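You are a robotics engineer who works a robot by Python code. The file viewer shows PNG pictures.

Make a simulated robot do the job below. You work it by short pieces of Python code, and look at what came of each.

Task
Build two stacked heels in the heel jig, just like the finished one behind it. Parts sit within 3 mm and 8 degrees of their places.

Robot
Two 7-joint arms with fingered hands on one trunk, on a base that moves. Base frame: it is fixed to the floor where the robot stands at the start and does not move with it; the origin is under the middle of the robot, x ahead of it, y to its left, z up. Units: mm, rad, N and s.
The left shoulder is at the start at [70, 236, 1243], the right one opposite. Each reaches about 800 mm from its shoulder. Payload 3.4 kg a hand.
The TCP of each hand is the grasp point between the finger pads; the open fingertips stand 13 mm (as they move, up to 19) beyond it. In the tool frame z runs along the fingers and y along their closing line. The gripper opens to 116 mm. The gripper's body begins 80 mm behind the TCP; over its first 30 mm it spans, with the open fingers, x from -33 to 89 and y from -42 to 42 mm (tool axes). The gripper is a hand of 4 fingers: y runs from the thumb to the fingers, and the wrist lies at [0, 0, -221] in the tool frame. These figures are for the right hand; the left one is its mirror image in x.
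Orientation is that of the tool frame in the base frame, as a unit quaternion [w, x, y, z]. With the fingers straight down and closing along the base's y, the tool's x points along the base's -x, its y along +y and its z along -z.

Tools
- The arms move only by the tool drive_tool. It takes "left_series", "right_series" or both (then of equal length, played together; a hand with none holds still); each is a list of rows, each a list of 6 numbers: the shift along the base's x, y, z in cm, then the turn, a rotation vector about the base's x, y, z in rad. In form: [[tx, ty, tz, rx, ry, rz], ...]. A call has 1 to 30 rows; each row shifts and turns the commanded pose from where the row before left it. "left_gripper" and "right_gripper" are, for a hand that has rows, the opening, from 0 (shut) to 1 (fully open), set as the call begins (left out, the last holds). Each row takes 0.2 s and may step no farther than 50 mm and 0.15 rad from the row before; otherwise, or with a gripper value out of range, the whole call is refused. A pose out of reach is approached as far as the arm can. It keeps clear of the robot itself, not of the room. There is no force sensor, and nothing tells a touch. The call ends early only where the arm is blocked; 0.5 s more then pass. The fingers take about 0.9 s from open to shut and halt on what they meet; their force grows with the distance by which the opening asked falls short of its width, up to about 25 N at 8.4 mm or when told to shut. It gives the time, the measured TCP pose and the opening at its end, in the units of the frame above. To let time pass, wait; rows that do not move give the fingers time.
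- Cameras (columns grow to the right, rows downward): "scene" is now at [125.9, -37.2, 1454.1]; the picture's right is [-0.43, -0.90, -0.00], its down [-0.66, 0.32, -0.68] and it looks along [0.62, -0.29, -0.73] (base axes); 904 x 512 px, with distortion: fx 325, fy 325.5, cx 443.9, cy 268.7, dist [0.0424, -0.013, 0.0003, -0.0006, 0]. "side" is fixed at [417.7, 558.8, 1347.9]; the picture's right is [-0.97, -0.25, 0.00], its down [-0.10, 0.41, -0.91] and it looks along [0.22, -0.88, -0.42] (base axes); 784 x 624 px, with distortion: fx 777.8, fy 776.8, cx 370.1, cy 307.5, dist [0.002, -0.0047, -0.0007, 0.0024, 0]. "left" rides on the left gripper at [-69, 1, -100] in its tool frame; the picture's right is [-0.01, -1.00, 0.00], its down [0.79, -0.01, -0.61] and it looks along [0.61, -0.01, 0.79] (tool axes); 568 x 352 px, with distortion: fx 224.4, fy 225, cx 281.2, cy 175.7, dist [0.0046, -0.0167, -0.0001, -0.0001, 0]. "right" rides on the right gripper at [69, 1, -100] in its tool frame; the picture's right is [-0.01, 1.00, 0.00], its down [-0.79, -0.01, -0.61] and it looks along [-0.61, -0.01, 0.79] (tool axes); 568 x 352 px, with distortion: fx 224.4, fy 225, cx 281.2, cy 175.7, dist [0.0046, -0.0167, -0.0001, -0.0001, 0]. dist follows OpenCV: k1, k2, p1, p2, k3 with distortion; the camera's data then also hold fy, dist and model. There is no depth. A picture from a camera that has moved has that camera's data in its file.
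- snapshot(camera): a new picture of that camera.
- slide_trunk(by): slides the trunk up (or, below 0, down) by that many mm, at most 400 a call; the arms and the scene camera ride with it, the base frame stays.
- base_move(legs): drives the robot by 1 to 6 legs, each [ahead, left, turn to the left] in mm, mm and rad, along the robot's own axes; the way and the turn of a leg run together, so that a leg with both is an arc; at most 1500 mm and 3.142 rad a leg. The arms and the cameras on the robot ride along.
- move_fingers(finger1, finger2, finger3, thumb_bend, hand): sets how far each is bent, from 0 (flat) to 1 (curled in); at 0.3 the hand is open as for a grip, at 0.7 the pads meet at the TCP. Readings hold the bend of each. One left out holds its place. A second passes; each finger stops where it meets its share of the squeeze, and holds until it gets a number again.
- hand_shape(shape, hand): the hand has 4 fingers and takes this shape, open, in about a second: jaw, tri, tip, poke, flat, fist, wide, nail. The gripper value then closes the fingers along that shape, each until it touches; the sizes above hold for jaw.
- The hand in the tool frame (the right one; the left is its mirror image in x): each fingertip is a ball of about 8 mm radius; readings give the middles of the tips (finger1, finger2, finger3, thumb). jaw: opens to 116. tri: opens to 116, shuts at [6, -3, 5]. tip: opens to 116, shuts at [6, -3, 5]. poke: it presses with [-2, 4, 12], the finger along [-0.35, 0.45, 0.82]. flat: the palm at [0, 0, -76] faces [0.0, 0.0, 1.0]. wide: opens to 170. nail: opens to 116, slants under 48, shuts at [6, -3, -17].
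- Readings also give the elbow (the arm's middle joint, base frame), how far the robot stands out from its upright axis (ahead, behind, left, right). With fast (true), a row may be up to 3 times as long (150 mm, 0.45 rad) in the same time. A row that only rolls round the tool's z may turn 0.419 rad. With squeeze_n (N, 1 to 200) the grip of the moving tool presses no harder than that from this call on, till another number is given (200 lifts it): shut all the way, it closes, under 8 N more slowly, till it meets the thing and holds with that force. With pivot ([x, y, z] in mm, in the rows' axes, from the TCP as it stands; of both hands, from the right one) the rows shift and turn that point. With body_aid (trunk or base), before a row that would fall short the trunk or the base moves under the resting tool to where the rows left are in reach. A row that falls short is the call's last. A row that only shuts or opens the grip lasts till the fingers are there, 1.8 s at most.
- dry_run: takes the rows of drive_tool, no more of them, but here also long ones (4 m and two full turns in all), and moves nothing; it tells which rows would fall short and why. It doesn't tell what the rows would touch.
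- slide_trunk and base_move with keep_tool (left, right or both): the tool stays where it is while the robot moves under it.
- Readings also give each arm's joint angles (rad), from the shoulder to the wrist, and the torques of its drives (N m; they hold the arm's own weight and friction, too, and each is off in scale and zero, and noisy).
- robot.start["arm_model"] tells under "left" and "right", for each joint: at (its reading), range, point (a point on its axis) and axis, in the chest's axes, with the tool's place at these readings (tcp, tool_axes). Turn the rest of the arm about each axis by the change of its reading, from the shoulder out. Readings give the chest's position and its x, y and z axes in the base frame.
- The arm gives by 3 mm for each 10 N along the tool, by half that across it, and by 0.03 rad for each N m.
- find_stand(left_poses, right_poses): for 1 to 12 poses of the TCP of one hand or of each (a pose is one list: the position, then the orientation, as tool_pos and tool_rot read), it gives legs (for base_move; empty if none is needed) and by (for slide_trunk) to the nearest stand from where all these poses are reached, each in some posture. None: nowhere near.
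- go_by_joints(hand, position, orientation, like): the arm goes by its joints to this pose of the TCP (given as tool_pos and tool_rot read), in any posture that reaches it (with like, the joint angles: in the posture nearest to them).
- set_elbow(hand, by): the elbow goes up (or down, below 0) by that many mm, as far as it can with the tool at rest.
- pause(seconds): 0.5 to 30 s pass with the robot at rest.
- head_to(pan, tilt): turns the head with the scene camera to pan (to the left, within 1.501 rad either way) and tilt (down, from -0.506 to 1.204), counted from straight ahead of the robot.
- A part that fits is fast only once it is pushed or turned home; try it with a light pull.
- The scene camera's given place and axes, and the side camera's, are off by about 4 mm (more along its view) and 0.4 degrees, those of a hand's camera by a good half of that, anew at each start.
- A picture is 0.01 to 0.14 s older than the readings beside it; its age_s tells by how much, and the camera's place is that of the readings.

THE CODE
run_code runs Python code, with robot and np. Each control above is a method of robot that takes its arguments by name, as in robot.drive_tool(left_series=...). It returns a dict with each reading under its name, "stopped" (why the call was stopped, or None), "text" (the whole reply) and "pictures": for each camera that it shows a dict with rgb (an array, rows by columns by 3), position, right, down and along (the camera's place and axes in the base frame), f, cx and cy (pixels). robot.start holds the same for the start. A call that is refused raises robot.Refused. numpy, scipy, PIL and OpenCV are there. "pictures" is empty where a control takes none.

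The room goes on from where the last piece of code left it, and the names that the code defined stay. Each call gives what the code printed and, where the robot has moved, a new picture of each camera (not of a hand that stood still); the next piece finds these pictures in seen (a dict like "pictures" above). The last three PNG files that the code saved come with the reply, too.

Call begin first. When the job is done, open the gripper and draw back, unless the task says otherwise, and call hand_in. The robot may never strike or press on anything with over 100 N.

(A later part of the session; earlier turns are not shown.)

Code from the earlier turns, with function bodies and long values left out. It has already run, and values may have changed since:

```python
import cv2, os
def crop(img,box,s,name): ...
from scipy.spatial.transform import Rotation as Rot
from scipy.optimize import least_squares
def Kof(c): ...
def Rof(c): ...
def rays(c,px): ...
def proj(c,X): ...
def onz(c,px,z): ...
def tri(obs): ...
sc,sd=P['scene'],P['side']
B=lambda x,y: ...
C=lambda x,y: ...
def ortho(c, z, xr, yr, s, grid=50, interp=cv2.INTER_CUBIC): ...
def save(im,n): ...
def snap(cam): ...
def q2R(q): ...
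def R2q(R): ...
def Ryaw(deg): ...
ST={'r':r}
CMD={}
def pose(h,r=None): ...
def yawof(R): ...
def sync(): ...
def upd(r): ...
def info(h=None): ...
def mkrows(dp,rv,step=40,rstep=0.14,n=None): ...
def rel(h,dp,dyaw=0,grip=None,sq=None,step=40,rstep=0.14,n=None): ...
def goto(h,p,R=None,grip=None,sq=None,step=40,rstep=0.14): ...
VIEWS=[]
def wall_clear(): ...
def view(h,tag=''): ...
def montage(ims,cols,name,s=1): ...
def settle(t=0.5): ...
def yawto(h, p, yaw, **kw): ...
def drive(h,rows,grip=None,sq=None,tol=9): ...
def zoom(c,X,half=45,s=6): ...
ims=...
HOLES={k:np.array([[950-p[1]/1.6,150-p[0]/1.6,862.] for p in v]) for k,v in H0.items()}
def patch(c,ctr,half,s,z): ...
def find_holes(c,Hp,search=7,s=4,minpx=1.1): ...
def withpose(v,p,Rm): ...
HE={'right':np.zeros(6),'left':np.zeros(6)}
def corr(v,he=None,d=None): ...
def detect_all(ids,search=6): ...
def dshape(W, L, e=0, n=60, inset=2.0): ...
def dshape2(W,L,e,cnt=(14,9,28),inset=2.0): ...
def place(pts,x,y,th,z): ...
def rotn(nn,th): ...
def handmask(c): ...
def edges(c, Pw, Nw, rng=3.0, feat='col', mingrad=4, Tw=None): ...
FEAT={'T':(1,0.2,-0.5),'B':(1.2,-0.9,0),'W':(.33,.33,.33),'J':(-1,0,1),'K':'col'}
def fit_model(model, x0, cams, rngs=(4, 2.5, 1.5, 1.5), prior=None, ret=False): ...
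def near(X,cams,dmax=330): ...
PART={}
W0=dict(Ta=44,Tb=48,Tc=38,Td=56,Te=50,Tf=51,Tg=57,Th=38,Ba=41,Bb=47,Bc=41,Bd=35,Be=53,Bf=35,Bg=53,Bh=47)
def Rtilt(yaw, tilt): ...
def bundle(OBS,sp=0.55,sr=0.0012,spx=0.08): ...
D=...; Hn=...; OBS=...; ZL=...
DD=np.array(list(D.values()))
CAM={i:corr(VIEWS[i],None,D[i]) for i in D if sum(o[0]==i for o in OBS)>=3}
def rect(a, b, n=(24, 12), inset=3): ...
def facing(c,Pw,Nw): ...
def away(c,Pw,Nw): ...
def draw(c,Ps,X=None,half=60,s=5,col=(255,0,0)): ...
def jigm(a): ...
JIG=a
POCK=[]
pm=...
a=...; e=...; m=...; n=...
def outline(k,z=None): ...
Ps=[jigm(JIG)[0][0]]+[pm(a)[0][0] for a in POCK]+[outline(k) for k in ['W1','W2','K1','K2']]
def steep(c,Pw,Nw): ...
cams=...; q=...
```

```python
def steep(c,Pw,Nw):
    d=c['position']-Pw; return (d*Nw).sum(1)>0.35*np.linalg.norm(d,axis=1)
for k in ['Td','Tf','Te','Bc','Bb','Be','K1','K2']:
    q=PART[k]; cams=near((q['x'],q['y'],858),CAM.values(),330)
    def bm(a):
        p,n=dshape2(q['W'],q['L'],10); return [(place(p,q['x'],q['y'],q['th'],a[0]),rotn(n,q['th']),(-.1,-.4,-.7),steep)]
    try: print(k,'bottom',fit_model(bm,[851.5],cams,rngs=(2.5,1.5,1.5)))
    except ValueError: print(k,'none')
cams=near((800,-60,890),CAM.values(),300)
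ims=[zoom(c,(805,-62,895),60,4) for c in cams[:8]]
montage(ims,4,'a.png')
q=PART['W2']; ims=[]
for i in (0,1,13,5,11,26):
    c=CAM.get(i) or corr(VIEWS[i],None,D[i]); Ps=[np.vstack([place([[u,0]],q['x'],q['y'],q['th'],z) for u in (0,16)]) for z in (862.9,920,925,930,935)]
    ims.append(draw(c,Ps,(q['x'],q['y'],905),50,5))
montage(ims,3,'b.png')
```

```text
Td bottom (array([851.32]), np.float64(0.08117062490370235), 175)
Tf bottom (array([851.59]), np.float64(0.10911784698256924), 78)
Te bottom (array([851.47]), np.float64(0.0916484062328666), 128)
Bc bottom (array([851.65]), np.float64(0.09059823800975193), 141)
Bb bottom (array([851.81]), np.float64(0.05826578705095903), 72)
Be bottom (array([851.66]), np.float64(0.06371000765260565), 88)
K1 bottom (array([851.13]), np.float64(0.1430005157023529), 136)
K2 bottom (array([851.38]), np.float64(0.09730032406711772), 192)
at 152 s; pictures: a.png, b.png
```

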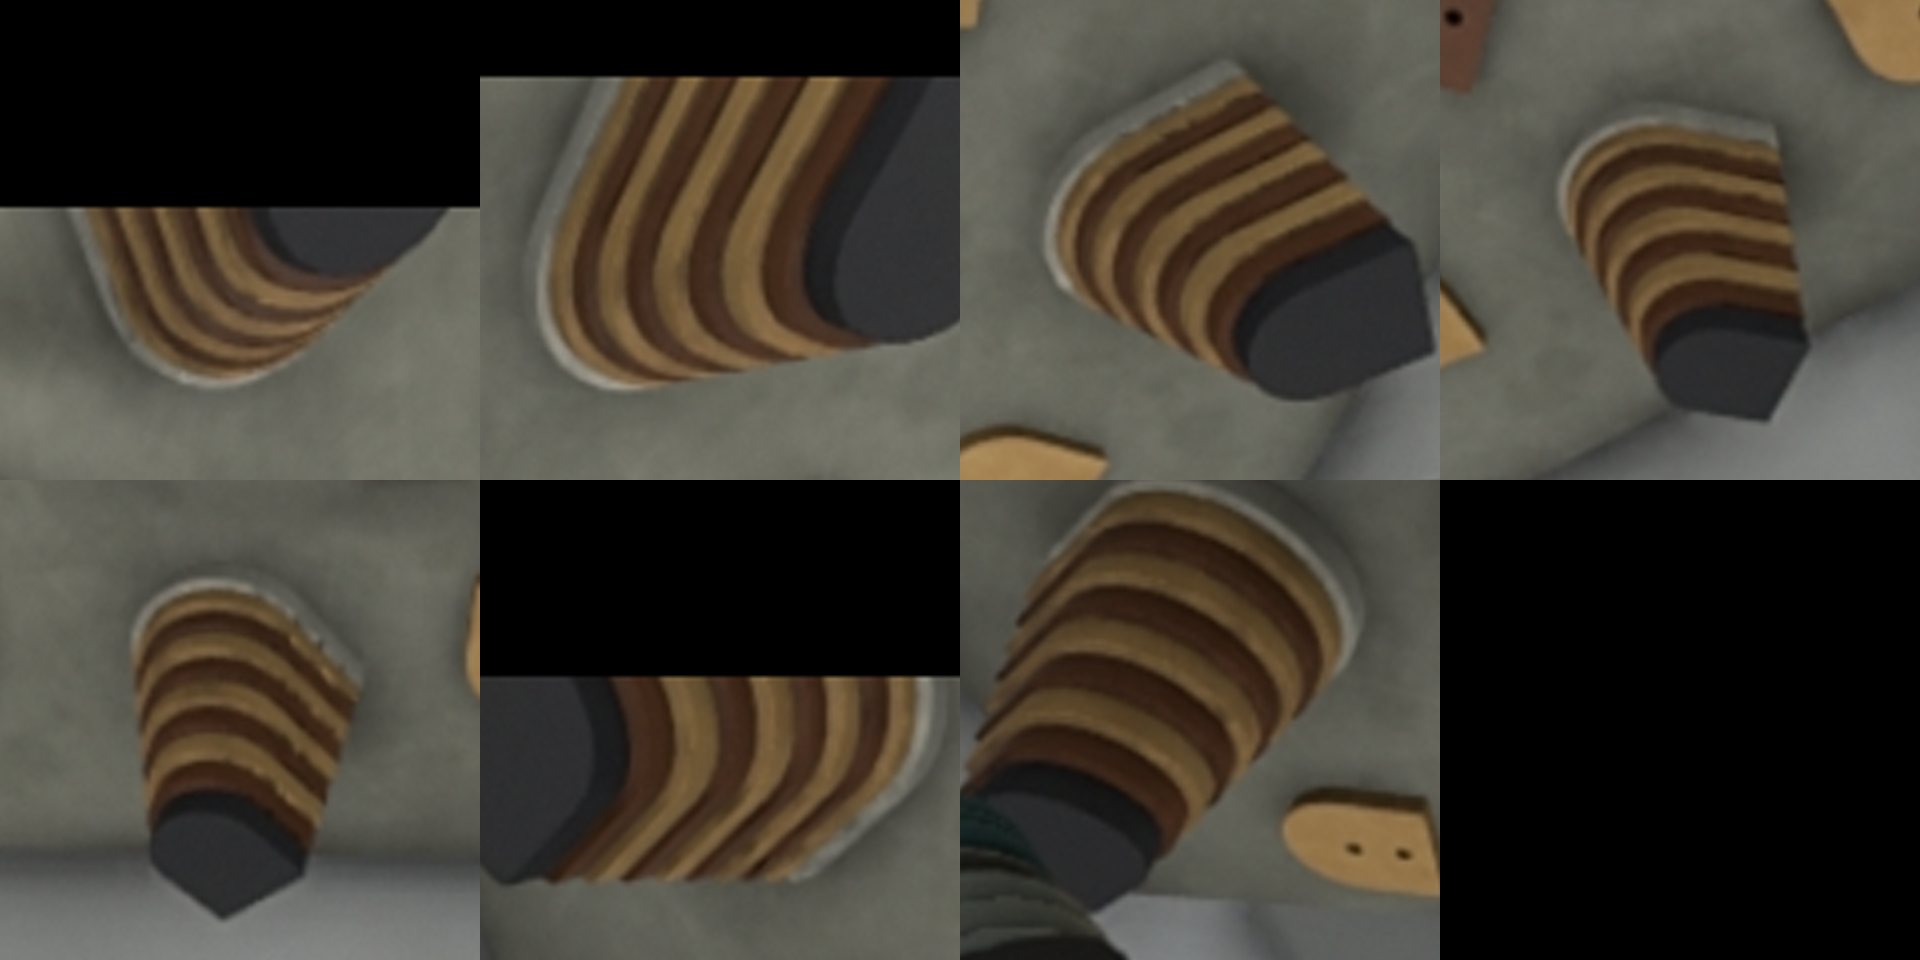

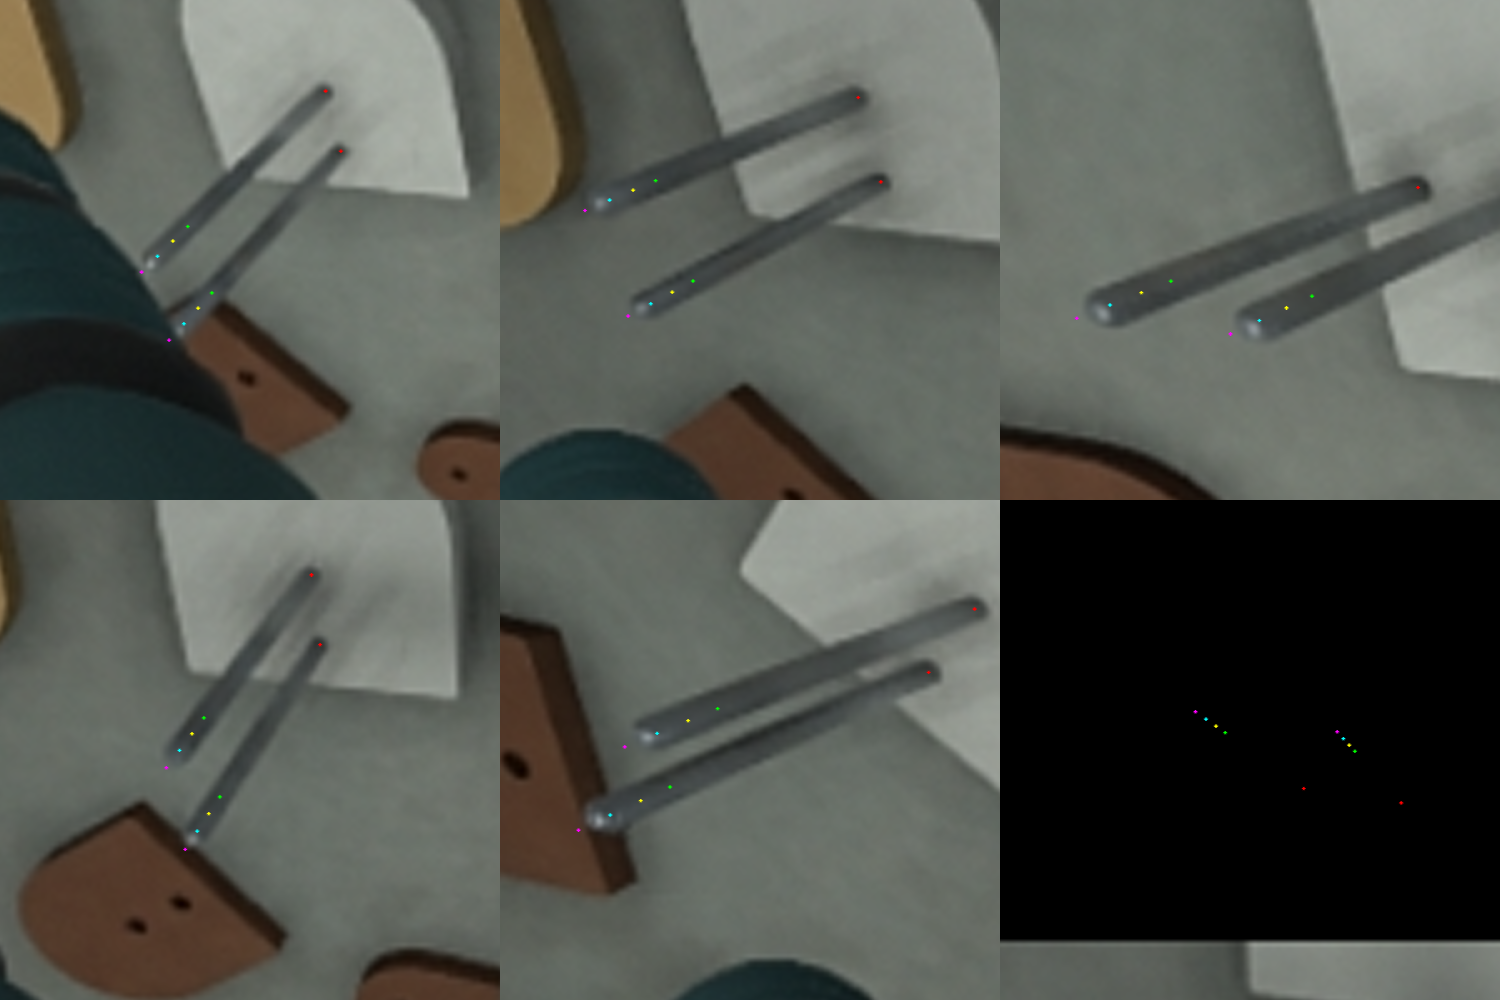

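```python
ZT=851.0
MOUNT={}
for h in ('right','left'):
    vs=[v for v in VIEWS[5:] if v['hand']==h]
    ps=np.array([v['read'][1].inv().apply(v['position']-v['read'][0]) for v in vs]); Rs=Rot.concatenate([v['read'][1].inv()*Rot.from_matrix(Rof(v)) for v in vs])
    p=np.median(ps,0); Rm=Rs.mean(); print(h,p,ps.std(0),np.degrees((Rs*Rm.inv()).as_rotvec().std(0)))
    MOUNT[h]=(p+Rm.apply(HE[h][:3]),Rm*Rot.from_rotvec(HE[h][3:])); print(MOUNT[h][0])
def tcp_of(c):
    p,Rm=MOUNT[c['hand']]; R=Rot.from_matrix(Rof(c))*Rm.inv(); return c['position']-R.apply(p),R
def cam_at(v,p,R):
    pm,Rm=MOUNT[v['hand']]; return withpose(v,p+R.apply(pm),(R*Rm).as_matrix())
for i in sorted(CAM):
    v=VIEWS[i]
    if v['cmd'] is None or i<14: continue
    p,R=tcp_of(CAM[i]); print(i,v['hand'][0],v['cmd'][0].round(0),'%.0f'%yawof(R),p-v['cmd'][0],np.degrees((R*v['cmd'][1].inv()).as_rotvec()))
# pin diameter and hole diameter
q=PART['W2']
def pinm_c(c,a,u):
    ctr=place([[u,0]],q['x'],q['y'],q['th'],0)[0]; zs=np.linspace(868,926,30); d=ctr[:2]-c['position'][:2]; d/=np.linalg.norm(d); n=np.array([-d[1],d[0],0])
    Pw=np.vstack([np.c_[np.tile(ctr[:2]+s*a*n[:2],(30,1)),zs] for s in (1,-1)]); Nw=np.vstack([np.tile(s*n,(30,1)) for s in (1,-1)]); return Pw,Nw
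for i in (1,13,11):
    c=corr(VIEWS[i],None,D[i])
    for u in (0,16):
        Pw,Nw=pinm_c(c,1.8,u); p,n,ok=edges(c,Pw,Nw,2,(-.33,-.33,-.33),2,Tw=np.tile([0,0,1.],(60,1)))
        off=((p-proj(c,Pw))*n).sum(1)/((proj(c,Pw+Nw)-proj(c,Pw))*n).sum(1); print('pin dia',3.6+np.median(off[:30][ok[:30]])+np.median(off[30:][ok[30:]]))
for k in ['Tg','Td','Te','Bh']:
    cams=near(HOLES[k][0],CAM.values(),240); an=np.linspace(0,2*np.pi,16,endpoint=False); cn=np.c_[np.cos(an),np.sin(an),0*an]
    print(k,fit_model(lambda a:[(h+a[0]/2*cn,-cn,(.6,.4,0)) for h in HOLES[k]],[5],cams,rngs=(1.5,1.5)))
```

```text
right [  69.2     0.76 -100.69] [1.16 0.81 0.84] [0.06 0.09 0.09]
[ 69.32  -0.84 -99.93]
left [ -68.86    0.64 -100.29] [1.2  1.21 0.99] [0.08 0.06 0.08]
[-67.41  -0.15 -99.25]
14 r [ 620. -300.  980.] 90 [ 0.36 -1.23  0.29] [0.   0.3  0.21]
15 r [ 660. -170.  980.] 90 [ 0.04 -1.39  3.9 ] [ 0.19 -0.1   0.21]
16 r [ 640. -200.  980.] -95 [ 0.14 -0.83 -0.31] [-0.18  0.05 -0.26]
18 r [ 660. -430. 1000.] -95 [-3.38 -2.44  1.44] [-0.06 -0.08 -0.26]
19 r [ 620. -470. 1000.] -135 [-1.82 -1.82  0.81] [-0.22 -0.04  0.02]
20 r [ 620. -470. 1000.] 180 [-0.39 -1.4   2.03] [-0.07 -0.07 -0.25]
21 r [ 640. -300.  980.] 180 [ 2.15 -1.8   1.27] [-0.11 -0.15 -0.17]
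22 r [ 720. -380. 1000.] -135 [-0.23  1.4  -1.1 ] [-0.04 -0.11 -0.05]
23 r [ 680. -420. 1000.] 180 [ 0.66 -1.5  -0.03] [ 0.22  0.01 -0.13]
24 r [ 690. -380. 1000.] 180 [ 0.33 -0.67  0.19] [-0.02  0.07 -0.17]
25 r [ 690. -400. 1010.] 180 [-1.02 -1.73  0.3 ] [ 0.01  0.07 -0.35]
27 r [ 640. -400.  990.] 90 [-1.8  -0.44  0.84] [-0.09 -0.32 -0.18]
29 r [ 640. -430. 1030.] 90 [-1.24 -0.21  1.44] [-0.12 -0.05  0.04]
30 l [ 680.   50. 1020.] 0 [-0.15 -2.01  0.28] [-0.06 -0.11  0.07]
31 l [ 740.   10. 1010.] 0 [ 0.1  -3.14 -0.85] [-0.06 -0.06  0.06]
32 l [680. -40. 990.] 0 [ 1.09 -1.08 -0.59] [-0.07 -0.05  0.07]
33 l [680. -40. 990.] -0 [ 0.71 -0.74  0.38] [-0.18  0.1  -0.29]
34 l [ 690.  -10. 1000.] 45 [ 1.21 -0.6  -1.5 ] [-0.05  0.13 -0.31]
35 l [ 700.  -30. 1000.] 90 [ 0.23 -0.47  0.43] [0.13 0.05 0.09]
36 l [ 720.  -20. 1000.] 135 [-0.57  1.61  0.11] [-0.02  0.18 -0.15]
37 l [ 720.    0. 1000.] 175 [0.43 0.13 0.14] [ 0.09  0.23 -0.04]
38 l [640. -20. 980.] 175 [-2.18  1.    1.06] [ 0.09  0.19 -0.04]
39 l [ 640. -120.  990.] 175 [-1.15 -0.37  1.18] [ 0.11  0.16 -0.08]
40 l [ 640. -120. 1000.] 175 [-1.16  0.34  0.14] [-0.09  0.18 -0.19]
41 l [ 680. -130. 1000.] 90 [-0.63  0.75  0.03] [ 0.36  0.13 -0.03]
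42 l [ 660.   30. 1000.] -30 [ 1.03  0.49 -1.68] [ 0.3   0.08 -0.12]
43 l [ 690.    0. 1000.] -90 [ 0.71  0.93 -2.5 ] [ 0.1   0.01 -0.02]
44 l [ 660. -110.  990.] -90 [ 0.85 -2.34 -1.15] [0.23 0.12 0.09]
45 l [ 660. -110.  990.] -90 [ 1.2   0.22 -0.87] [ 0.02 -0.14  0.15]
46 l [ 640. -100. 1000.] -90 [-1.58 -0.5  -1.08] [ 0.06  0.14 -0.03]
pin dia 4.004175104593205
pin dia 3.9725996927975378
pin dia 3.8721944609556336
pin dia 3.886991683428947
pin dia 3.8629789518321376
pin dia 3.9702494661803853
Traceback (most recent call last):
  File "code21", line 29, in <module>
    print(k,fit_model(lambda a:[(h+a[0]/2*cn,-cn,(.6,.4,0)) for h in HOLES[k]],[5],cams,rngs=(1.5,1.5)))
            ~~~~~~~~~^^^^^^^^^^^^^^^^^^^^^^^^^^^^^^^^^^^^^^^^^^^^^^^^^^^^^^^^^^^^^^^^^^^^^^^^^^^^^^^^^^
  File "code15", line 60, in fit_model
    s=least_squares(res,x,loss='cauchy',f_scale=0.3); x=s.x
  File "code15", line 59, in res
    return np.concatenate(r)
           ~~~~~~~~~~~~~~^^^
ValueError: need at least one array to concatenate
at 152 s; pictures: none, as the robot has not moved
```

```python
for k in ['Tg','Td','Te','Bh','Tf']:
    cams=near(HOLES[k][0],CAM.values(),270); an=np.linspace(0,2*np.pi,16,endpoint=False); cn=np.c_[np.cos(an),np.sin(an),0*an]
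    if cams: print(k,fit_model(lambda a:[(h+a[0]/2*cn,-cn,(.6,.4,0)) for h in HOLES[k]],[5],cams,rngs=(1.5,1.5)))
TH=np.radians(-6.17)
JP,JN=rect(95,220,(50,24)); JIGP=place(JP,JIG[0],JIG[1],TH,JIG[3]); JIGN=rotn(JN,TH)
GONE=set(); EMPTY={0,1}
def sample(c,uv):
    uv=np.nan_to_num(np.clip(uv,-100,3000)).astype(np.float32); return cv2.remap(c['rgb'].astype(np.float32),uv[None,:,0],uv[None,:,1],cv2.INTER_LINEAR)[0]
def isblue(col): return (col[:,2]-col[:,0]>0.22*col[:,2])&(col[:,2]>col[:,1]*1.08)
def isteal(col): return (col[:,1]>1.3*col[:,0])&(col[:,2]<col[:,1]*1.15)
def jig_meas(c,rng):
    Pw,Nw=[JIGP],[JIGN]
    for j in EMPTY:
        a=POCK[j]; p,n=dshape2(a[4],a[5],0); Pw.append(place(p,a[0],a[1],TH,a[3])); Nw.append(-rotn(n,TH))
    Pw=np.vstack(Pw); Nw=np.vstack(Nw); p,n,ok=edges(c,Pw,Nw,rng,'col')
    ci,co=sample(c,p-2.5*n),sample(c,p+2.5*n)
    ok&=away(c,Pw,Nw)&isblue(ci)&~isblue(co)&~isteal(co)&(co.min(1)>35)&(np.abs(co[:,0]-co[:,2])<0.2*co[:,0])
    return Pw[ok],p[ok],n[ok]
def locate(v,extra=None,skip=(),verbose=False):
    # refine the camera pose of a view by the lifts' holes and the jig's edges, with the reading as prior
    d=np.zeros(6); c=corr(v); Hs=[];Hp=[]
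    for k in HOLES:
        if k in GONE or k in skip: continue
        f=find_holes(c,HOLES[k],search=2.5)
        if f is not None: Hs.append(HOLES[k]); Hp.append(f[0])
    for rng in (3,1.5):
        Pw,p,n=jig_meas(c,rng); E=[(Pw,p,n,0.5)]+(extra(c,rng) if extra else [])
        def res(d):
            cc=corr(v,None,d); r=[((proj(cc,a)-b)*nn).sum(1)/s for a,b,nn,s in E if len(a)]
            if Hs: r.append(((proj(cc,np.vstack(Hs))-np.vstack(Hp))/0.1).ravel())
            r=np.concatenate(r) if r else np.zeros(0); r=np.sign(r)*np.sqrt(2*np.log1p(r*r/2))
            return np.r_[r,d/np.array([.6]*3+[.001]*3)]
        s=least_squares(res,d,x_scale=[1,1,1,.002,.002,.002]); d=s.x; c=corr(v,None,d)
    c['d']=d; c['n']=(len(Hs),[len(e[0]) for e in E]); c['sd']=np.sqrt(np.diag(np.linalg.inv(s.jac.T@s.jac)))
    if verbose: print('locate',c['n'],d[:3],np.degrees(d[3:]),'sd',c['sd'][:3])
    return c
goto('left',[600,60,1030],Ryaw(-90)); ST['yaw_left']=-90
upd(robot.hand_shape(shape='jaw',hand='right'))
goto('right',[600,-330,1000],Ryaw(84),grip=0.55); ST['yaw_right']=84
goto('right',[600,-330,960]); settle(); c=locate(view('right'),verbose=True); pp=tcp_of(c)[0]
for d in [(0,0,0),(.3,0,0),(.3,0,0),(.3,0,0),(-.5,0,0),(-.5,0,0),(0,.5,0),(0,.5,0),(0,-.5,0),(0,-.5,0),(0,0,-2),(0,0,-10),(0,0,-20),(0,0,-20),(0,0,20)]:
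    rel('right',d); settle(); c=locate(view('right')); p,R=tcp_of(c); print(d,p-pp,p-CMD['right'][0],np.degrees((R*CMD['right'][1].inv()).as_rotvec()),c['n'],c['sd'][:3]); pp=p
```

```text
Tg (array([4.79]), np.float64(0.06640647107993596), 32)
Td (array([4.56]), np.float64(0.09642007785885025), 288)
Te (array([4.66]), np.float64(0.04452248009188302), 32)
Bh (array([5.12]), np.float64(0.0660633618189067), 32)
Tf (array([4.66]), np.float64(0.09719646441505633), 352)
locate (1, [148]) [ 0.28 -0.46  0.85] [-0.04 -0.02 -0.  ] sd [0.2  0.17 0.13]
(0, 0, 0) [-0.26 -0.01  0.05] [-0.2  -0.65  2.24] [ 0.1  -0.21 -0.03] (1, [149]) [0.2  0.17 0.13]
(0.3, 0, 0) [ 0.22 -0.12 -0.48] [-0.29 -0.77  1.76] [ 0.13 -0.2  -0.05] (1, [149]) [0.2  0.17 0.13]
(0.3, 0, 0) [ 0.24  0.04 -0.76] [-0.35 -0.73  1.  ] [ 0.05 -0.18 -0.06] (1, [148]) [0.2  0.17 0.13]
(0.3, 0, 0) [ 1.18 -0.55  0.45] [ 0.54 -1.28  1.45] [ 0.08 -0.15  0.01] (1, [154]) [0.2  0.17 0.13]
(-0.5, 0, 0) [-0.75  0.15  0.46] [ 0.28 -1.13  1.91] [ 0.16 -0.15 -0.02] (1, [148]) [0.2  0.17 0.13]
(-0.5, 0, 0) [0.01 0.   0.  ] [ 0.79 -1.13  1.91] [ 0.15 -0.15 -0.02] (1, [151]) [0.2  0.17 0.13]
(0, 0.5, 0) [-0.75  0.41  0.24] [ 0.04 -1.23  2.14] [ 0.08 -0.16 -0.05] (1, [149]) [0.2  0.17 0.13]
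(0, 0.5, 0) [-1.11  0.5  -0.73] [-1.07 -1.23  1.41] [ 0.14 -0.16 -0.04] (1, [139]) [0.2  0.17 0.13]
(0, -0.5, 0) [ 0.04 -0.74 -0.27] [-1.04 -1.47  1.14] [ 0.09 -0.19 -0.01] (1, [146]) [0.2  0.17 0.13]
(0, -0.5, 0) [-0.01  0.01 -0.01] [-1.04 -0.96  1.13] [ 0.09 -0.18 -0.02] (1, [145]) [0.2  0.17 0.13]
(0, 0, -2) [-0.66  0.21 -2.44] [-1.71 -0.74  0.69] [ 0.07 -0.19 -0.04] (1, [139]) [0.2  0.16 0.13]
(0, 0, -10) [  0.33  -0.23 -10.38] [-1.38 -0.97  0.31] [ 0.07 -0.11 -0.02] (1, [142]) [0.19 0.15 0.12]
(0, 0, -20) [ -0.42   0.86 -20.59] [-1.8  -0.11 -0.28] [-0.02  0.05 -0.07] (1, [133]) [0.17 0.13 0.11]
(0, 0, -20) [  1.12  -0.54 -19.34] [-0.68 -0.65  0.37] [ 0.05 -0.   -0.04] (1, [135]) [0.15 0.11 0.1 ]
(0, 0, 20) [ 0.27 -0.06 19.91] [-0.41 -0.7   0.29] [ 0.02  0.08 -0.04] (1, [138]) [0.17 0.13 0.11]
at 174 s; pictures: scene, right, left, side
```

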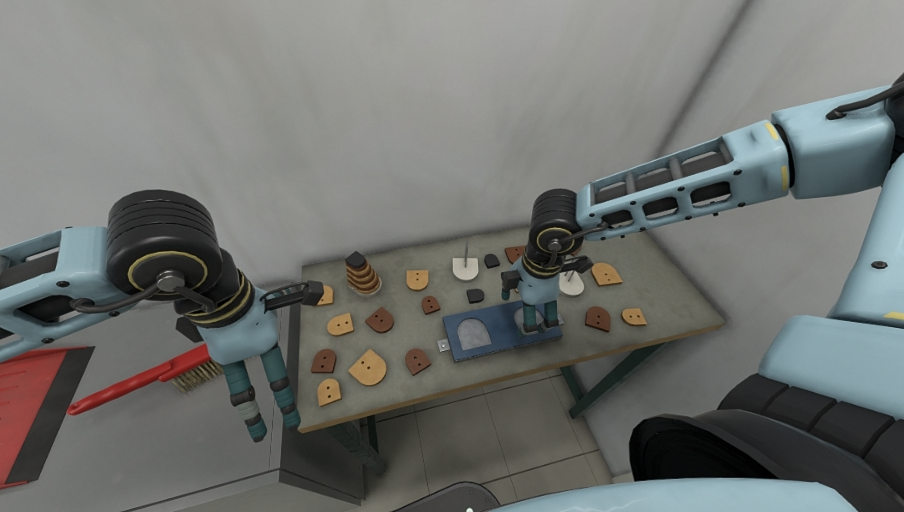

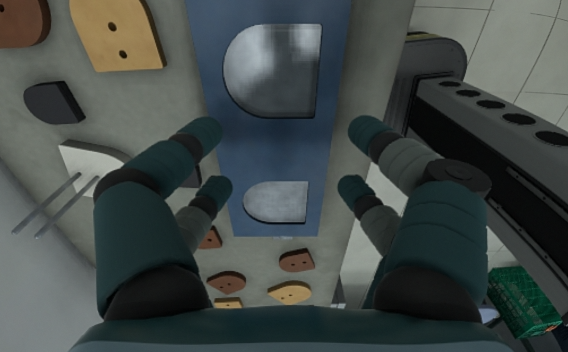

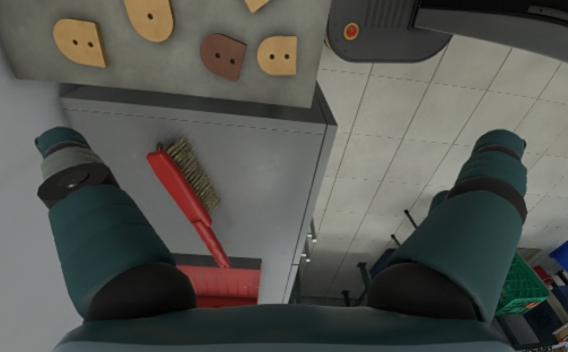

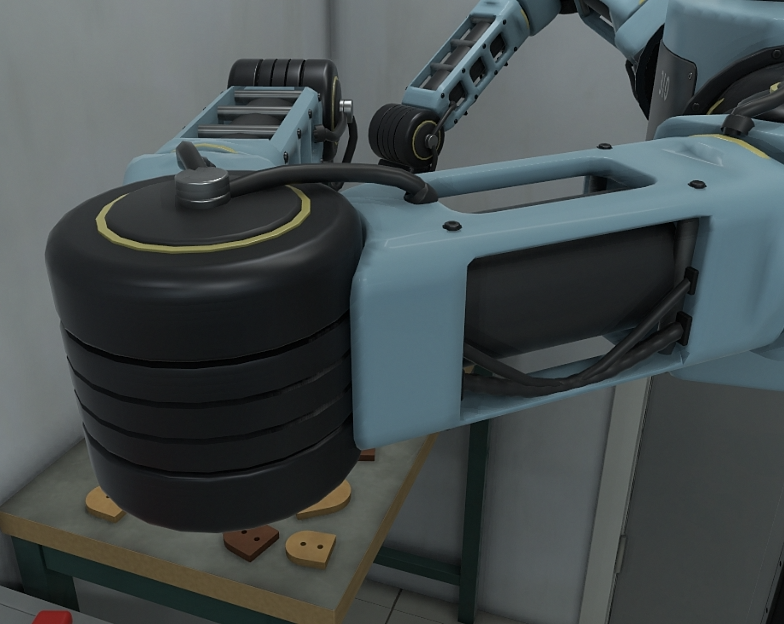

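```python
from matplotlib.path import Path as _P if False else None
```

```text
Traceback (most recent call last):
  File "code23", line 2
    from matplotlib.path import Path as _P if False else None
                                           ^^
SyntaxError: invalid syntax
at 174 s; pictures: none, as the robot has not moved
```

```python
def dsdf(q,xy,W=None,L=None):
    W=W or q['W']; L=L or q['L']; c,s=np.cos(q['th']),np.sin(q['th']); d=np.asarray(xy)[...,:2]-[q['x'],q['y']]
    u=d[...,0]*c+d[...,1]*s+10; v=np.abs(-d[...,0]*s+d[...,1]*c); R=W/2; sl=L-R
    out=np.where(u>sl,np.hypot(u-sl,v)-R,np.where((u<0)&(v>R),np.hypot(u,v-R),np.maximum(-u,v-R))); return out
def graspgeo(k):
    q=PART[k]; R=q['W']/2; uf=-10-(8 if R>=19 else np.sqrt(64-(19-R)**2)); ur=-10+q['L']-R+np.sqrt((R+8)**2-361)
    return (uf+ur)/2,ur-uf-16   # TCP's u, opening at contact
def handpts(h,p,R,w):
    pts=[];sx=1 if h=='right' else -1
    ch=np.array([[w/2+8,5,8.5],[w/2+17,-15,10.5],[w/2+28,-38,14],[32,-76,14]])
    for x in (-19,19):
        for s in (-1,1):
            for a,b in zip(ch[:-1],ch[1:]):
                for t in np.linspace(0,1,5): m=a+(b-a)*t; pts.append([x,s*m[0],m[1],m[2]])
    for x in (-20,0,20):
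        for y in (-28,0,28): pts.append([x,y,-90,14])
    for x in (45,60,72,80): pts.append([sx*x,0,-103,19])
    pts.append([-sx*38,0,-115,18]); pts.append([0,0,-160,50]); pts.append([0,0,-221,70])
    pts=np.array(pts); return p+R.apply(pts[:,:3]),pts[:,3]
STACK=[[],[]]
MODEL=dict(x=826.,y=-76.,th=np.radians(150),W=58,L=63)
def clearance(h,p,R,w,skip=()):
    X,r=handpts(h,np.array(p,float),R,w); out={}
    def prism(d,top): dz=X[:,2]-top; return (np.where(dz>0,np.hypot(np.maximum(d,0),dz),d)-r).min()
    for k,q in PART.items():
        if k in skip: continue
        out[k]=prism(dsdf(q,X),q['z'])
        if k[0]=='W':
            for u in (0,16): out[k]=min(out[k],prism(np.linalg.norm(X[:,:2]-place([[u,0]],q['x'],q['y'],q['th'],0)[0,:2],axis=1)-2,q['z']+70))
    d=X[:,:2]-JIG[:2]; u=np.abs(d@[np.cos(TH),np.sin(TH)]); v=np.abs(d@[-np.sin(TH),np.cos(TH)])
    out['jig']=prism(np.hypot(np.maximum(u-47.5,0),np.maximum(v-110,0)),866.5); out['tab']=prism(np.hypot(np.maximum(u-12,0),np.maximum(v-130,0)),857)
    out['model']=min(prism(dsdf(MODEL,X,58-3*i,63-3*i),863+8*i+(i==9)) for i in range(10))
    out['wall']=((905+0.108*X[:,1]-X[:,0])*0.994-r).min()
    k=sorted(out,key=out.get)[:3]; return [(a,round(float(out[a]),1)) for a in k]
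cams=near((810,-65,890),CAM.values(),330)
def mm(a):
    p,n=dshape2(31,36,10); return [(place(p,a[0],a[1],a[2],a[3]),rotn(n,a[2]),'col',away)]
c=cams[4]; u0,v0=proj(c,(805,-62,895))[0]; cs=onz(c,[(u0-60+224/4,v0-60+438/4),(u0-60+305/4,v0-60+395/4)],935.5); print(cs)
dd=cs[1]-cs[0]; th=np.arctan2(dd[1],dd[0])+np.pi/2; th=th if np.cos(th)<0 else th+np.pi; m=cs.mean(0)
a,e,n=fit_model(mm,[m[0]+10*np.cos(th),m[1]+10*np.sin(th),th,935.5],cams,rngs=(6,4,2,1.5)); print('model cap',a,np.degrees(a[2]),e,n); MODEL.update(x=a[0],y=a[1],th=a[2])
def grasp_pose(k,side):
    q=PART[k]; u,w=graspgeo(k); p=place([[u,0]],q['x'],q['y'],q['th'],ZT+13)[0]; return p,np.degrees(q['th'])+90*side,w
for k in PART:
    s='%s w=%.0f'%(k,graspgeo(k)[1]); h='left' if PART[k]['y']>-190 else 'right'
    for side in (1,-1):
        p,y,w=grasp_pose(k,side); s+=' | %s side %d yaw %.0f %s'%(h[0],side,y%360,clearance(h,p,Ryaw(y),w+10,skip=(k,))[:2])
    print(s)
```

```text
[[852.52 -70.79 935.5 ]
 [828.79 -42.23 935.5 ]]
model cap [825.72 -59.81   3.69 936.61] 211.6509155490006 0.10954523718780451 245
Ta w=41 | l side 1 yaw 80 [('Tb', 14.0), ('wall', 26.7)] | l side -1 yaw 260 [('model', 13.0), ('Tb', 14.0)]
Tb w=41 | l side 1 yaw 181 [('Bb', 5.3), ('Ba', 14.5)] | l side -1 yaw 1 [('Bb', 5.3), ('Ba', 14.5)]
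Tc w=34 | l side 1 yaw 91 [('Ba', 1.0), ('Td', 10.8)] | l side -1 yaw 271 [('Ba', 1.0), ('Td', 10.8)]
Td w=54 | l side 1 yaw 302 [('Ba', 12.4), ('Bc', 21.1)] | l side -1 yaw 122 [('Ba', 12.4), ('Bc', 21.1)]
Te w=48 | l side 1 yaw 252 [('Bd', 1.2), ('wall', 25.5)] | l side -1 yaw 72 [('Bd', 1.2), ('model', 19.6)]
Tf w=48 | r side 1 yaw 356 [('W2', 16.2), ('Be', 17.0)] | r side -1 yaw 176 [('W2', 16.2), ('Be', 17.0)]
Tg w=54 | r side 1 yaw 79 [('Bg', 23.6), ('Th', 38.7)] | r side -1 yaw 259 [('W2', 17.6), ('Bg', 23.6)]
Th w=34 | r side 1 yaw 162 [('Bh', 11.5), ('Tg', 54.0)] | r side -1 yaw 342 [('Bh', 11.5), ('Tg', 54.0)]
Ba w=38 | l side 1 yaw 69 [('Tc', -8.4), ('Tb', 12.6)] | l side -1 yaw 249 [('Tc', -8.4), ('Tb', 12.6)]
Bb w=44 | l side 1 yaw 299 [('model', 5.6), ('Tb', 12.7)] | l side -1 yaw 119 [('model', 5.6), ('Tb', 12.7)]
Bc w=38 | l side 1 yaw 103 [('Td', 24.4), ('jig', 29.6)] | l side -1 yaw 283 [('Td', 24.4), ('jig', 29.6)]
Bd w=30 | l side 1 yaw 91 [('jig', -1.0), ('Te', 9.3)] | l side -1 yaw 271 [('jig', -1.0), ('Te', 9.3)]
Be w=51 | r side 1 yaw 259 [('Tf', 3.1), ('wall', 10.9)] | r side -1 yaw 79 [('Tf', 3.1), ('wall', 10.9)]
Bf w=30 | r side 1 yaw 341 [('wall', -15.1), ('Be', -7.2)] | r side -1 yaw 161 [('wall', -42.2), ('Be', -7.2)]
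Bg w=51 | r side 1 yaw 29 [('wall', 11.7), ('Bf', 16.4)] | r side -1 yaw 209 [('wall', -2.9), ('Bf', 16.4)]
Bh w=44 | r side 1 yaw 49 [('W2', 15.1), ('Th', 16.8)] | r side -1 yaw 229 [('W2', 15.1), ('Th', 16.8)]
W1 w=58 | r side 1 yaw 250 [('K2', 3.5), ('wall', 19.0)] | r side -1 yaw 70 [('K2', 3.5), ('wall', 19.0)]
W2 w=58 | r side 1 yaw 263 [('Bh', 13.3), ('tab', 28.5)] | r side -1 yaw 83 [('Bh', 13.3), ('tab', 28.5)]
K1 w=26 | r side 1 yaw 87 [('W1', 8.7), ('Tf', 10.6)] | r side -1 yaw 267 [('W1', 8.7), ('Tf', 10.6)]
K2 w=26 | r side 1 yaw 350 [('jig', 9.7), ('W1', 16.8)] | r side -1 yaw 170 [('jig', 9.7), ('W1', 15.2)]
at 174 s; pictures: none, as the robot has not moved
```

```python
def inner_ok(c,k,p,n):
    ci=sample(c,p-2.2*n); co=sample(c,p+2.0*n); t=k[0]
    if t=='W': ok=(ci.min(1)>95)&(np.ptp(ci,axis=1)<22)
    elif t=='T': ok=(ci[:,0]>1.45*ci[:,2])&(ci[:,0]>75)
    elif t=='B': ok=(ci[:,0]>1.18*ci[:,1])&(ci[:,0]>35)
    else: ok=(ci.max(1)<85)&(np.ptp(ci,axis=1)<14)&(co.mean(1)>ci.mean(1)+10)
    return ok&~isteal(co)
def part_edges(c,k,Pw,Nw,rng,Tw=None):
    p,n,ok=edges(c,Pw,Nw,rng,'col' if k[0] in 'BK' else FEAT[k[0]],3,Tw=Tw); ok&=inner_ok(c,k,p,n)
    if k[0] in 'BK': ok&=away(c,Pw,Nw)
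    return p,n,ok
def measure_part(c,k,rngs=(4,2,1.5),update=True):
    # pose of a part that lies level at its known height
    q=PART[k]; pts,nn=dshape2(q['W'],q['L'],10,(20,12,40)); a=np.array([q['x'],q['y'],q['th']]); f=None
    if k in HOLES:
        f=find_holes(c,place([[0,0],[16,0]],*a,q['z']),search=5)
        if f is not None: d=f[1][1]-f[1][0]; a=np.array([*f[1][0][:2],np.arctan2(d[1],d[0])]); rngs=(1.5,1.5)
    for rng in rngs:
        p,n,ok=part_edges(c,k,place(pts,*a,q['z']),rotn(nn,a[2]),rng)
        def res(a):
            r=((proj(c,place(pts[ok],*a,q['z']))-p[ok])*n[ok]).sum(1)/0.3
            if f is not None: r=np.r_[r,(proj(c,place([[0,0],[16,0]],*a,q['z']))-f[0]).ravel()/0.08]
            return r
        s=least_squares(res,a,loss='cauchy',x_scale=[1,1,.03]); a=s.x
    dth=(a[2]-q['th']+np.pi)%(2*np.pi)-np.pi; d=np.array([a[0]-q['x'],a[1]-q['y'],np.degrees(dth)])
    if update: q.update(x=a[0],y=a[1],th=q['th']+dth)
    return d,int(ok.sum()),round(float(np.median(np.abs(s.fun))*.3),2),f is not None
def look(h,skip=(),extra=None):
    settle(); return locate(view(h),extra=extra,skip=skip)
def nudge(h,p,R,c,gain=1.0,dz=None):
    # move so that the TCP, as the camera c locates it, comes to p,R
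    pa,Ra=tcp_of(c); dp=(np.array(p)-pa)*gain; rv=(R*Ra.inv()).as_rotvec()*gain
    drive(h,mkrows(dp,rv,step=12)); return dp,np.degrees(rv)
def unwrap(h,y,near_=None):
    lo,hi=(-45,315) if h=='right' else (-165,195)
    return (y-lo)%360+lo
def approach(h,k,side,margin=10,zhover=965,dz=0,du=0,yaw=None):
    p,y,w=grasp_pose(k,side); y=unwrap(h,y) if yaw is None else yaw; p[2]+=dz
    zs=max(zhover,CMD[h][0][2])
    if CMD[h][0][2]<zhover-1: goto(h,[*CMD[h][0][:2],zs])
    yawto(h,[p[0],p[1],max(zhover,975)],y,grip=(w+margin)/116); goto(h,[p[0],p[1],ZT+13+45],Ryaw(y))
    for zz in (14,4):
        c=look(h,skip=(k,)); m=measure_part(c,k); p,y2,w=grasp_pose(k,side); p[2]+=dz; p[:2]+=du*np.array([np.cos(PART[k]['th']),np.sin(PART[k]['th'])])
        e=nudge(h,p+[0,0,zz],Ryaw(y2),c); print(' part moved',m,'loc',c['n'],'nudge',e[0],e[1])
    c=look(h,skip=(k,)); m=measure_part(c,k); pa,Ra=tcp_of(c); print(' err',p-pa,np.degrees((Ryaw(y2)*Ra.inv()).as_rotvec()),m,'w',ST['r'][h+'_gripper_width'])
    return c,p,Ryaw(y2)
c,p,R=approach('right','W2',1,margin=12,dz=3,zhover=975)
save(draw(c,[outline('W2')],s=2),'a.png'); info('right')
```

```text
part moved (array([ 0.11, -0.29,  0.09]), 72, 0.08, False) loc (2, [0]) nudge [  3.88   0.69 -28.87] [-0.18 -0.24  0.18]
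 part moved (array([0.06, 0.19, 0.16]), 45, 0.07, False) loc (1, [0]) nudge [-1.55  1.75 -9.9 ] [0.04 0.19 0.36]
 err [-0.18 -0.79 -4.24] [-0.03  0.04 -0.1 ] (array([-0.25,  0.03, -0.33]), 30, 0.07, False) w 69.6
right [ 662.2 -491.7  870.8] yaw -96.9 z-axis [0.001, 0.001, -1.0] w 69.6 elbow [424.2, -529.4, 1287.3] q [-1.04  2.03  0.36  1.63 -1.32  0.85 -2.74]
base [229.9, -50.3, 0.001] out [502.0, 263.0, 469.0, 546.0] chest [232.8, -54.7, 1245.6] t 184.9
at 185 s; pictures: scene, right, side, a.png
```

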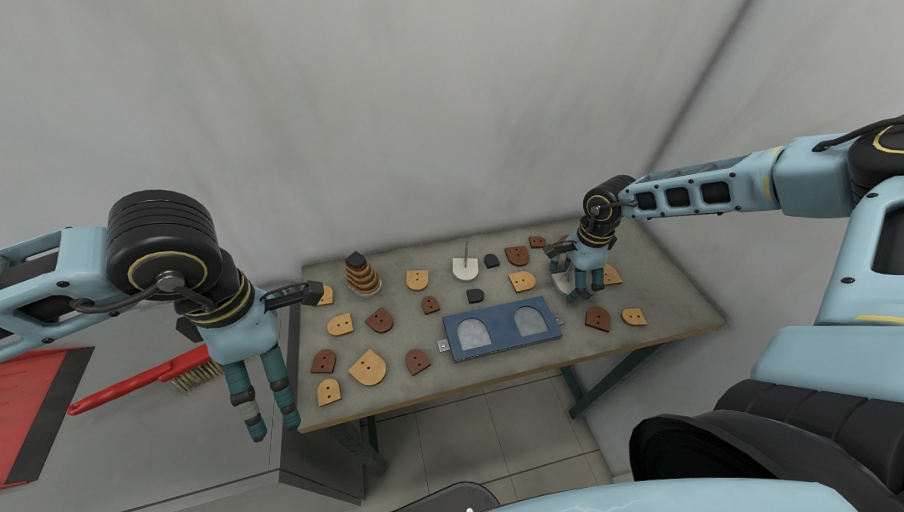

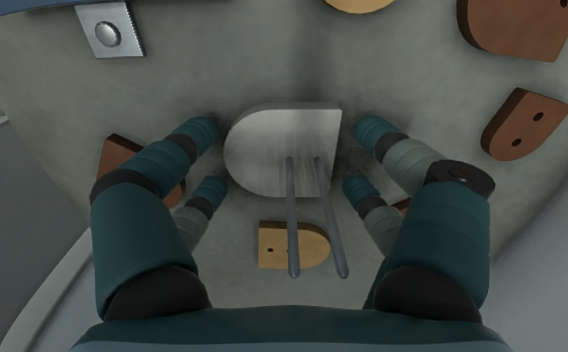

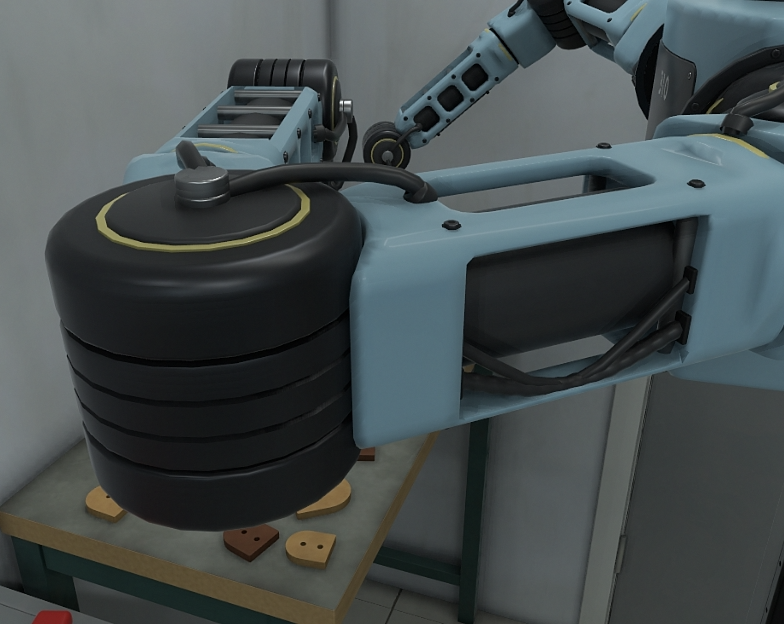

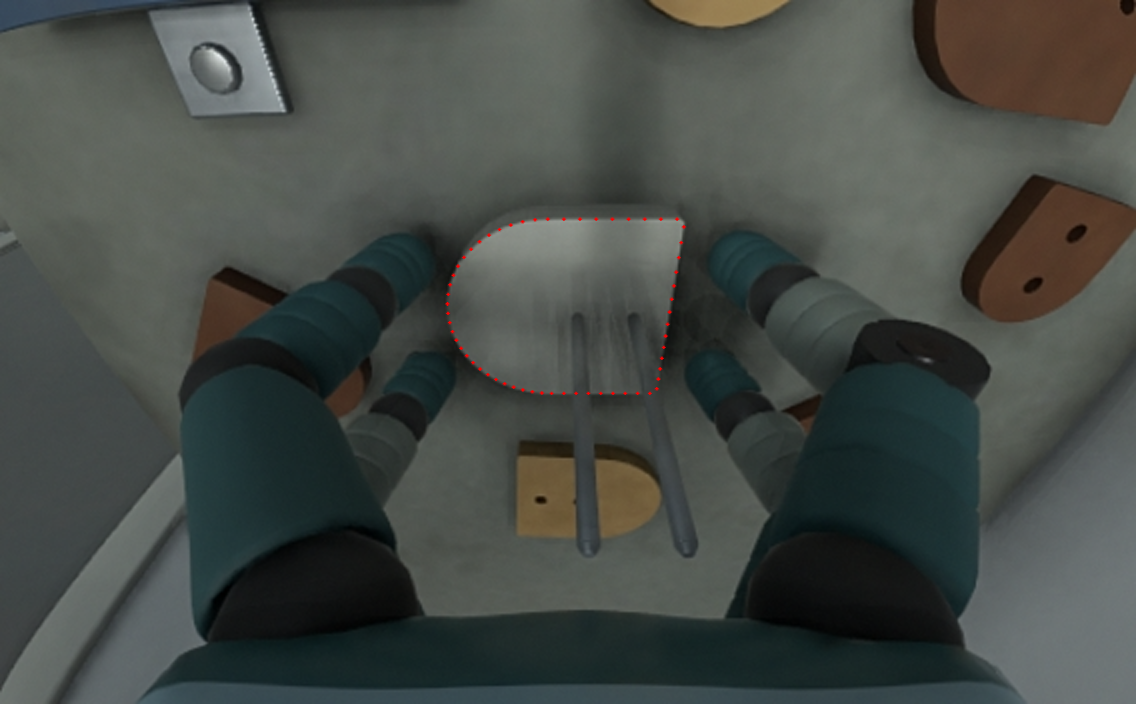

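```python
def inner_ok(c,k,p,n):
    ci=sample(c,p-2.2*n); co=sample(c,p+2.0*n); t=k[0]
    if t=='W': ok=(ci.min(1)>60)&(np.ptp(ci,axis=1)<20)&(ci.mean(1)>co.mean(1)+6)
    elif t=='T': ok=(ci[:,0]>1.4*ci[:,2])&(ci[:,0]>55)
    elif t=='B': ok=(ci[:,0]>1.15*ci[:,1])&(ci[:,0]>28)
    else: ok=(ci.max(1)<85)&(np.ptp(ci,axis=1)<14)&(co.mean(1)>ci.mean(1)+8)
    return ok&~isteal(co)
THK={'W':12,'T':8,'B':8,'K':9}
HELD={}
def set_held(h,k,c):
    q=PART[k]; p,R=tcp_of(c); Rp=Rot.from_euler('z',q['th'])
    HELD[h]=dict(k=k,p=R.inv().apply(np.array([q['x'],q['y'],q['z']])-p),R=R.inv()*Rp)
def held_world(h,c):
    p,R=tcp_of(c); H=HELD[h]; return p+R.apply(H['p']),R*H['R']
def fit_held(h,c,rngs=(4,2,1.5),ptilt=0.03,pz=2.0):
    H=HELD[h]; k=H['k']; q=PART[k]; pts,nn=dshape2(q['W'],q['L'],10,(24,14,44)); pts=np.c_[pts,0*pts[:,0]]; nn=np.c_[nn,0*nn[:,0]]
    p0,R0_=held_world(h,c); hl=np.array([[0,0,0],[16,0,0.]]); d=np.zeros(6); f=None
    T=lambda d:(p0+d[:3],Rot.from_rotvec(d[3:])*R0_)
    if k in HOLES:
        f=find_holes(c,p0+R0_.apply(hl),search=5)
        if f is not None:
            e=f[1][1]-f[1][0]; u=R0_.apply([1,0,0]); d[:2]=(f[1][0]-p0)[:2]; d[5]=(np.arctan2(e[1],e[0])-np.arctan2(u[1],u[0])+np.pi)%(2*np.pi)-np.pi; rngs=(2.5,1.5,1.5)
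    for rng in rngs:
        pp,RR=T(d); p,n,ok=part_edges(c,k,pp+RR.apply(pts),RR.apply(nn),rng)
        def res(d):
            pp,RR=T(d); r=((proj(c,pp+RR.apply(pts[ok]))-p[ok])*n[ok]).sum(1)/0.35
            if f is not None: r=np.r_[r,(proj(c,pp+RR.apply(hl))-f[0]).ravel()/0.1]
            r=np.sign(r)*np.sqrt(2*np.log1p(r*r/2)); return np.r_[r,d[2]/pz,d[3:5]/ptilt]
        s=least_squares(res,d,x_scale=[1,1,1,.02,.02,.02]); d=s.x
    pp,RR=T(d); p_,R_=tcp_of(c); H['p']=R_.inv().apply(pp-p_); H['R']=R_.inv()*RR
    H['ol']=pp+RR.apply(pts); H['ok']=ok; sd=np.sqrt(np.diag(np.linalg.inv(s.jac.T@s.jac)))
    print('  held',k,'shift',d[:3],np.degrees(d[3:]),'in tool',H['p'],'up',np.degrees(H['R'].apply([0,0,1])[:2]),'n',ok.sum(),'res %.2f'%(np.median(np.abs(s.fun))*.35),'holes',f is not None,'sd',sd[:3],np.degrees(sd[3:5]))
    return d
def close(h,sq=10):
    r=drive(h,[[0]*6],grip=0.0,sq=sq); r=settle(); print('  closed w',r[h+'_gripper_width'],r[h+'_fingertips'])
def showheld(h,c,half=75,s=4,more=[]):
    H=HELD[h]; return draw(c,[H['ol'][H['ok']]]+more,H['ol'].mean(0),half,s)
nudge('right',p,R,c); c=look('right',skip=('W2',)); print(measure_part(c,'W2'),p-tcp_of(c)[0]); set_held('right','W2',c)
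close('right',10); c1=look('right'); print(tcp_of(c1)[0]-tcp_of(c)[0]); fit_held('right',c1); im1=showheld('right',c1)
rel('right',[0,0,16],step=8); c2=look('right'); fit_held('right',c2); im2=showheld('right',c2)
pw,Rw=held_world('right',c2); tip=pw+Rw.apply([8,0,68])
montage([im1,im2,zoom(c2,tip,37,8)],3,'a.png')
```

```text
(array([ 0.08, -0.13,  0.14]), 80, 0.15, False) [-0.47 -0.02  0.41]
  closed w 52.2 [[19.1, 34.3, 4.6], [-18.8, 33.8, 4.6], [-19.0, -33.6, 4.8], [19.2, -32.7, 4.0]]
[ 0.14 -0.16 -0.28]
  held W2 shift [ 1.46 -0.5   0.54] [-0.04 -0.05 -0.24] in tool [-0.58 19.76  3.23] up [0.08 0.01] n 59 res 0.08 holes False sd [0.07 0.16 0.25] [0.2 0.4]
  held W2 shift [ 0.06 -0.06 -0.27] [-0.31  0.25 -0.14] in tool [-0.63 19.82  3.5 ] up [0.41 0.23] n 56 res 0.10 holes False sd [0.08 0.17 0.28] [0.24 0.43]
at 190 s; pictures: scene, right, side, a.png
```

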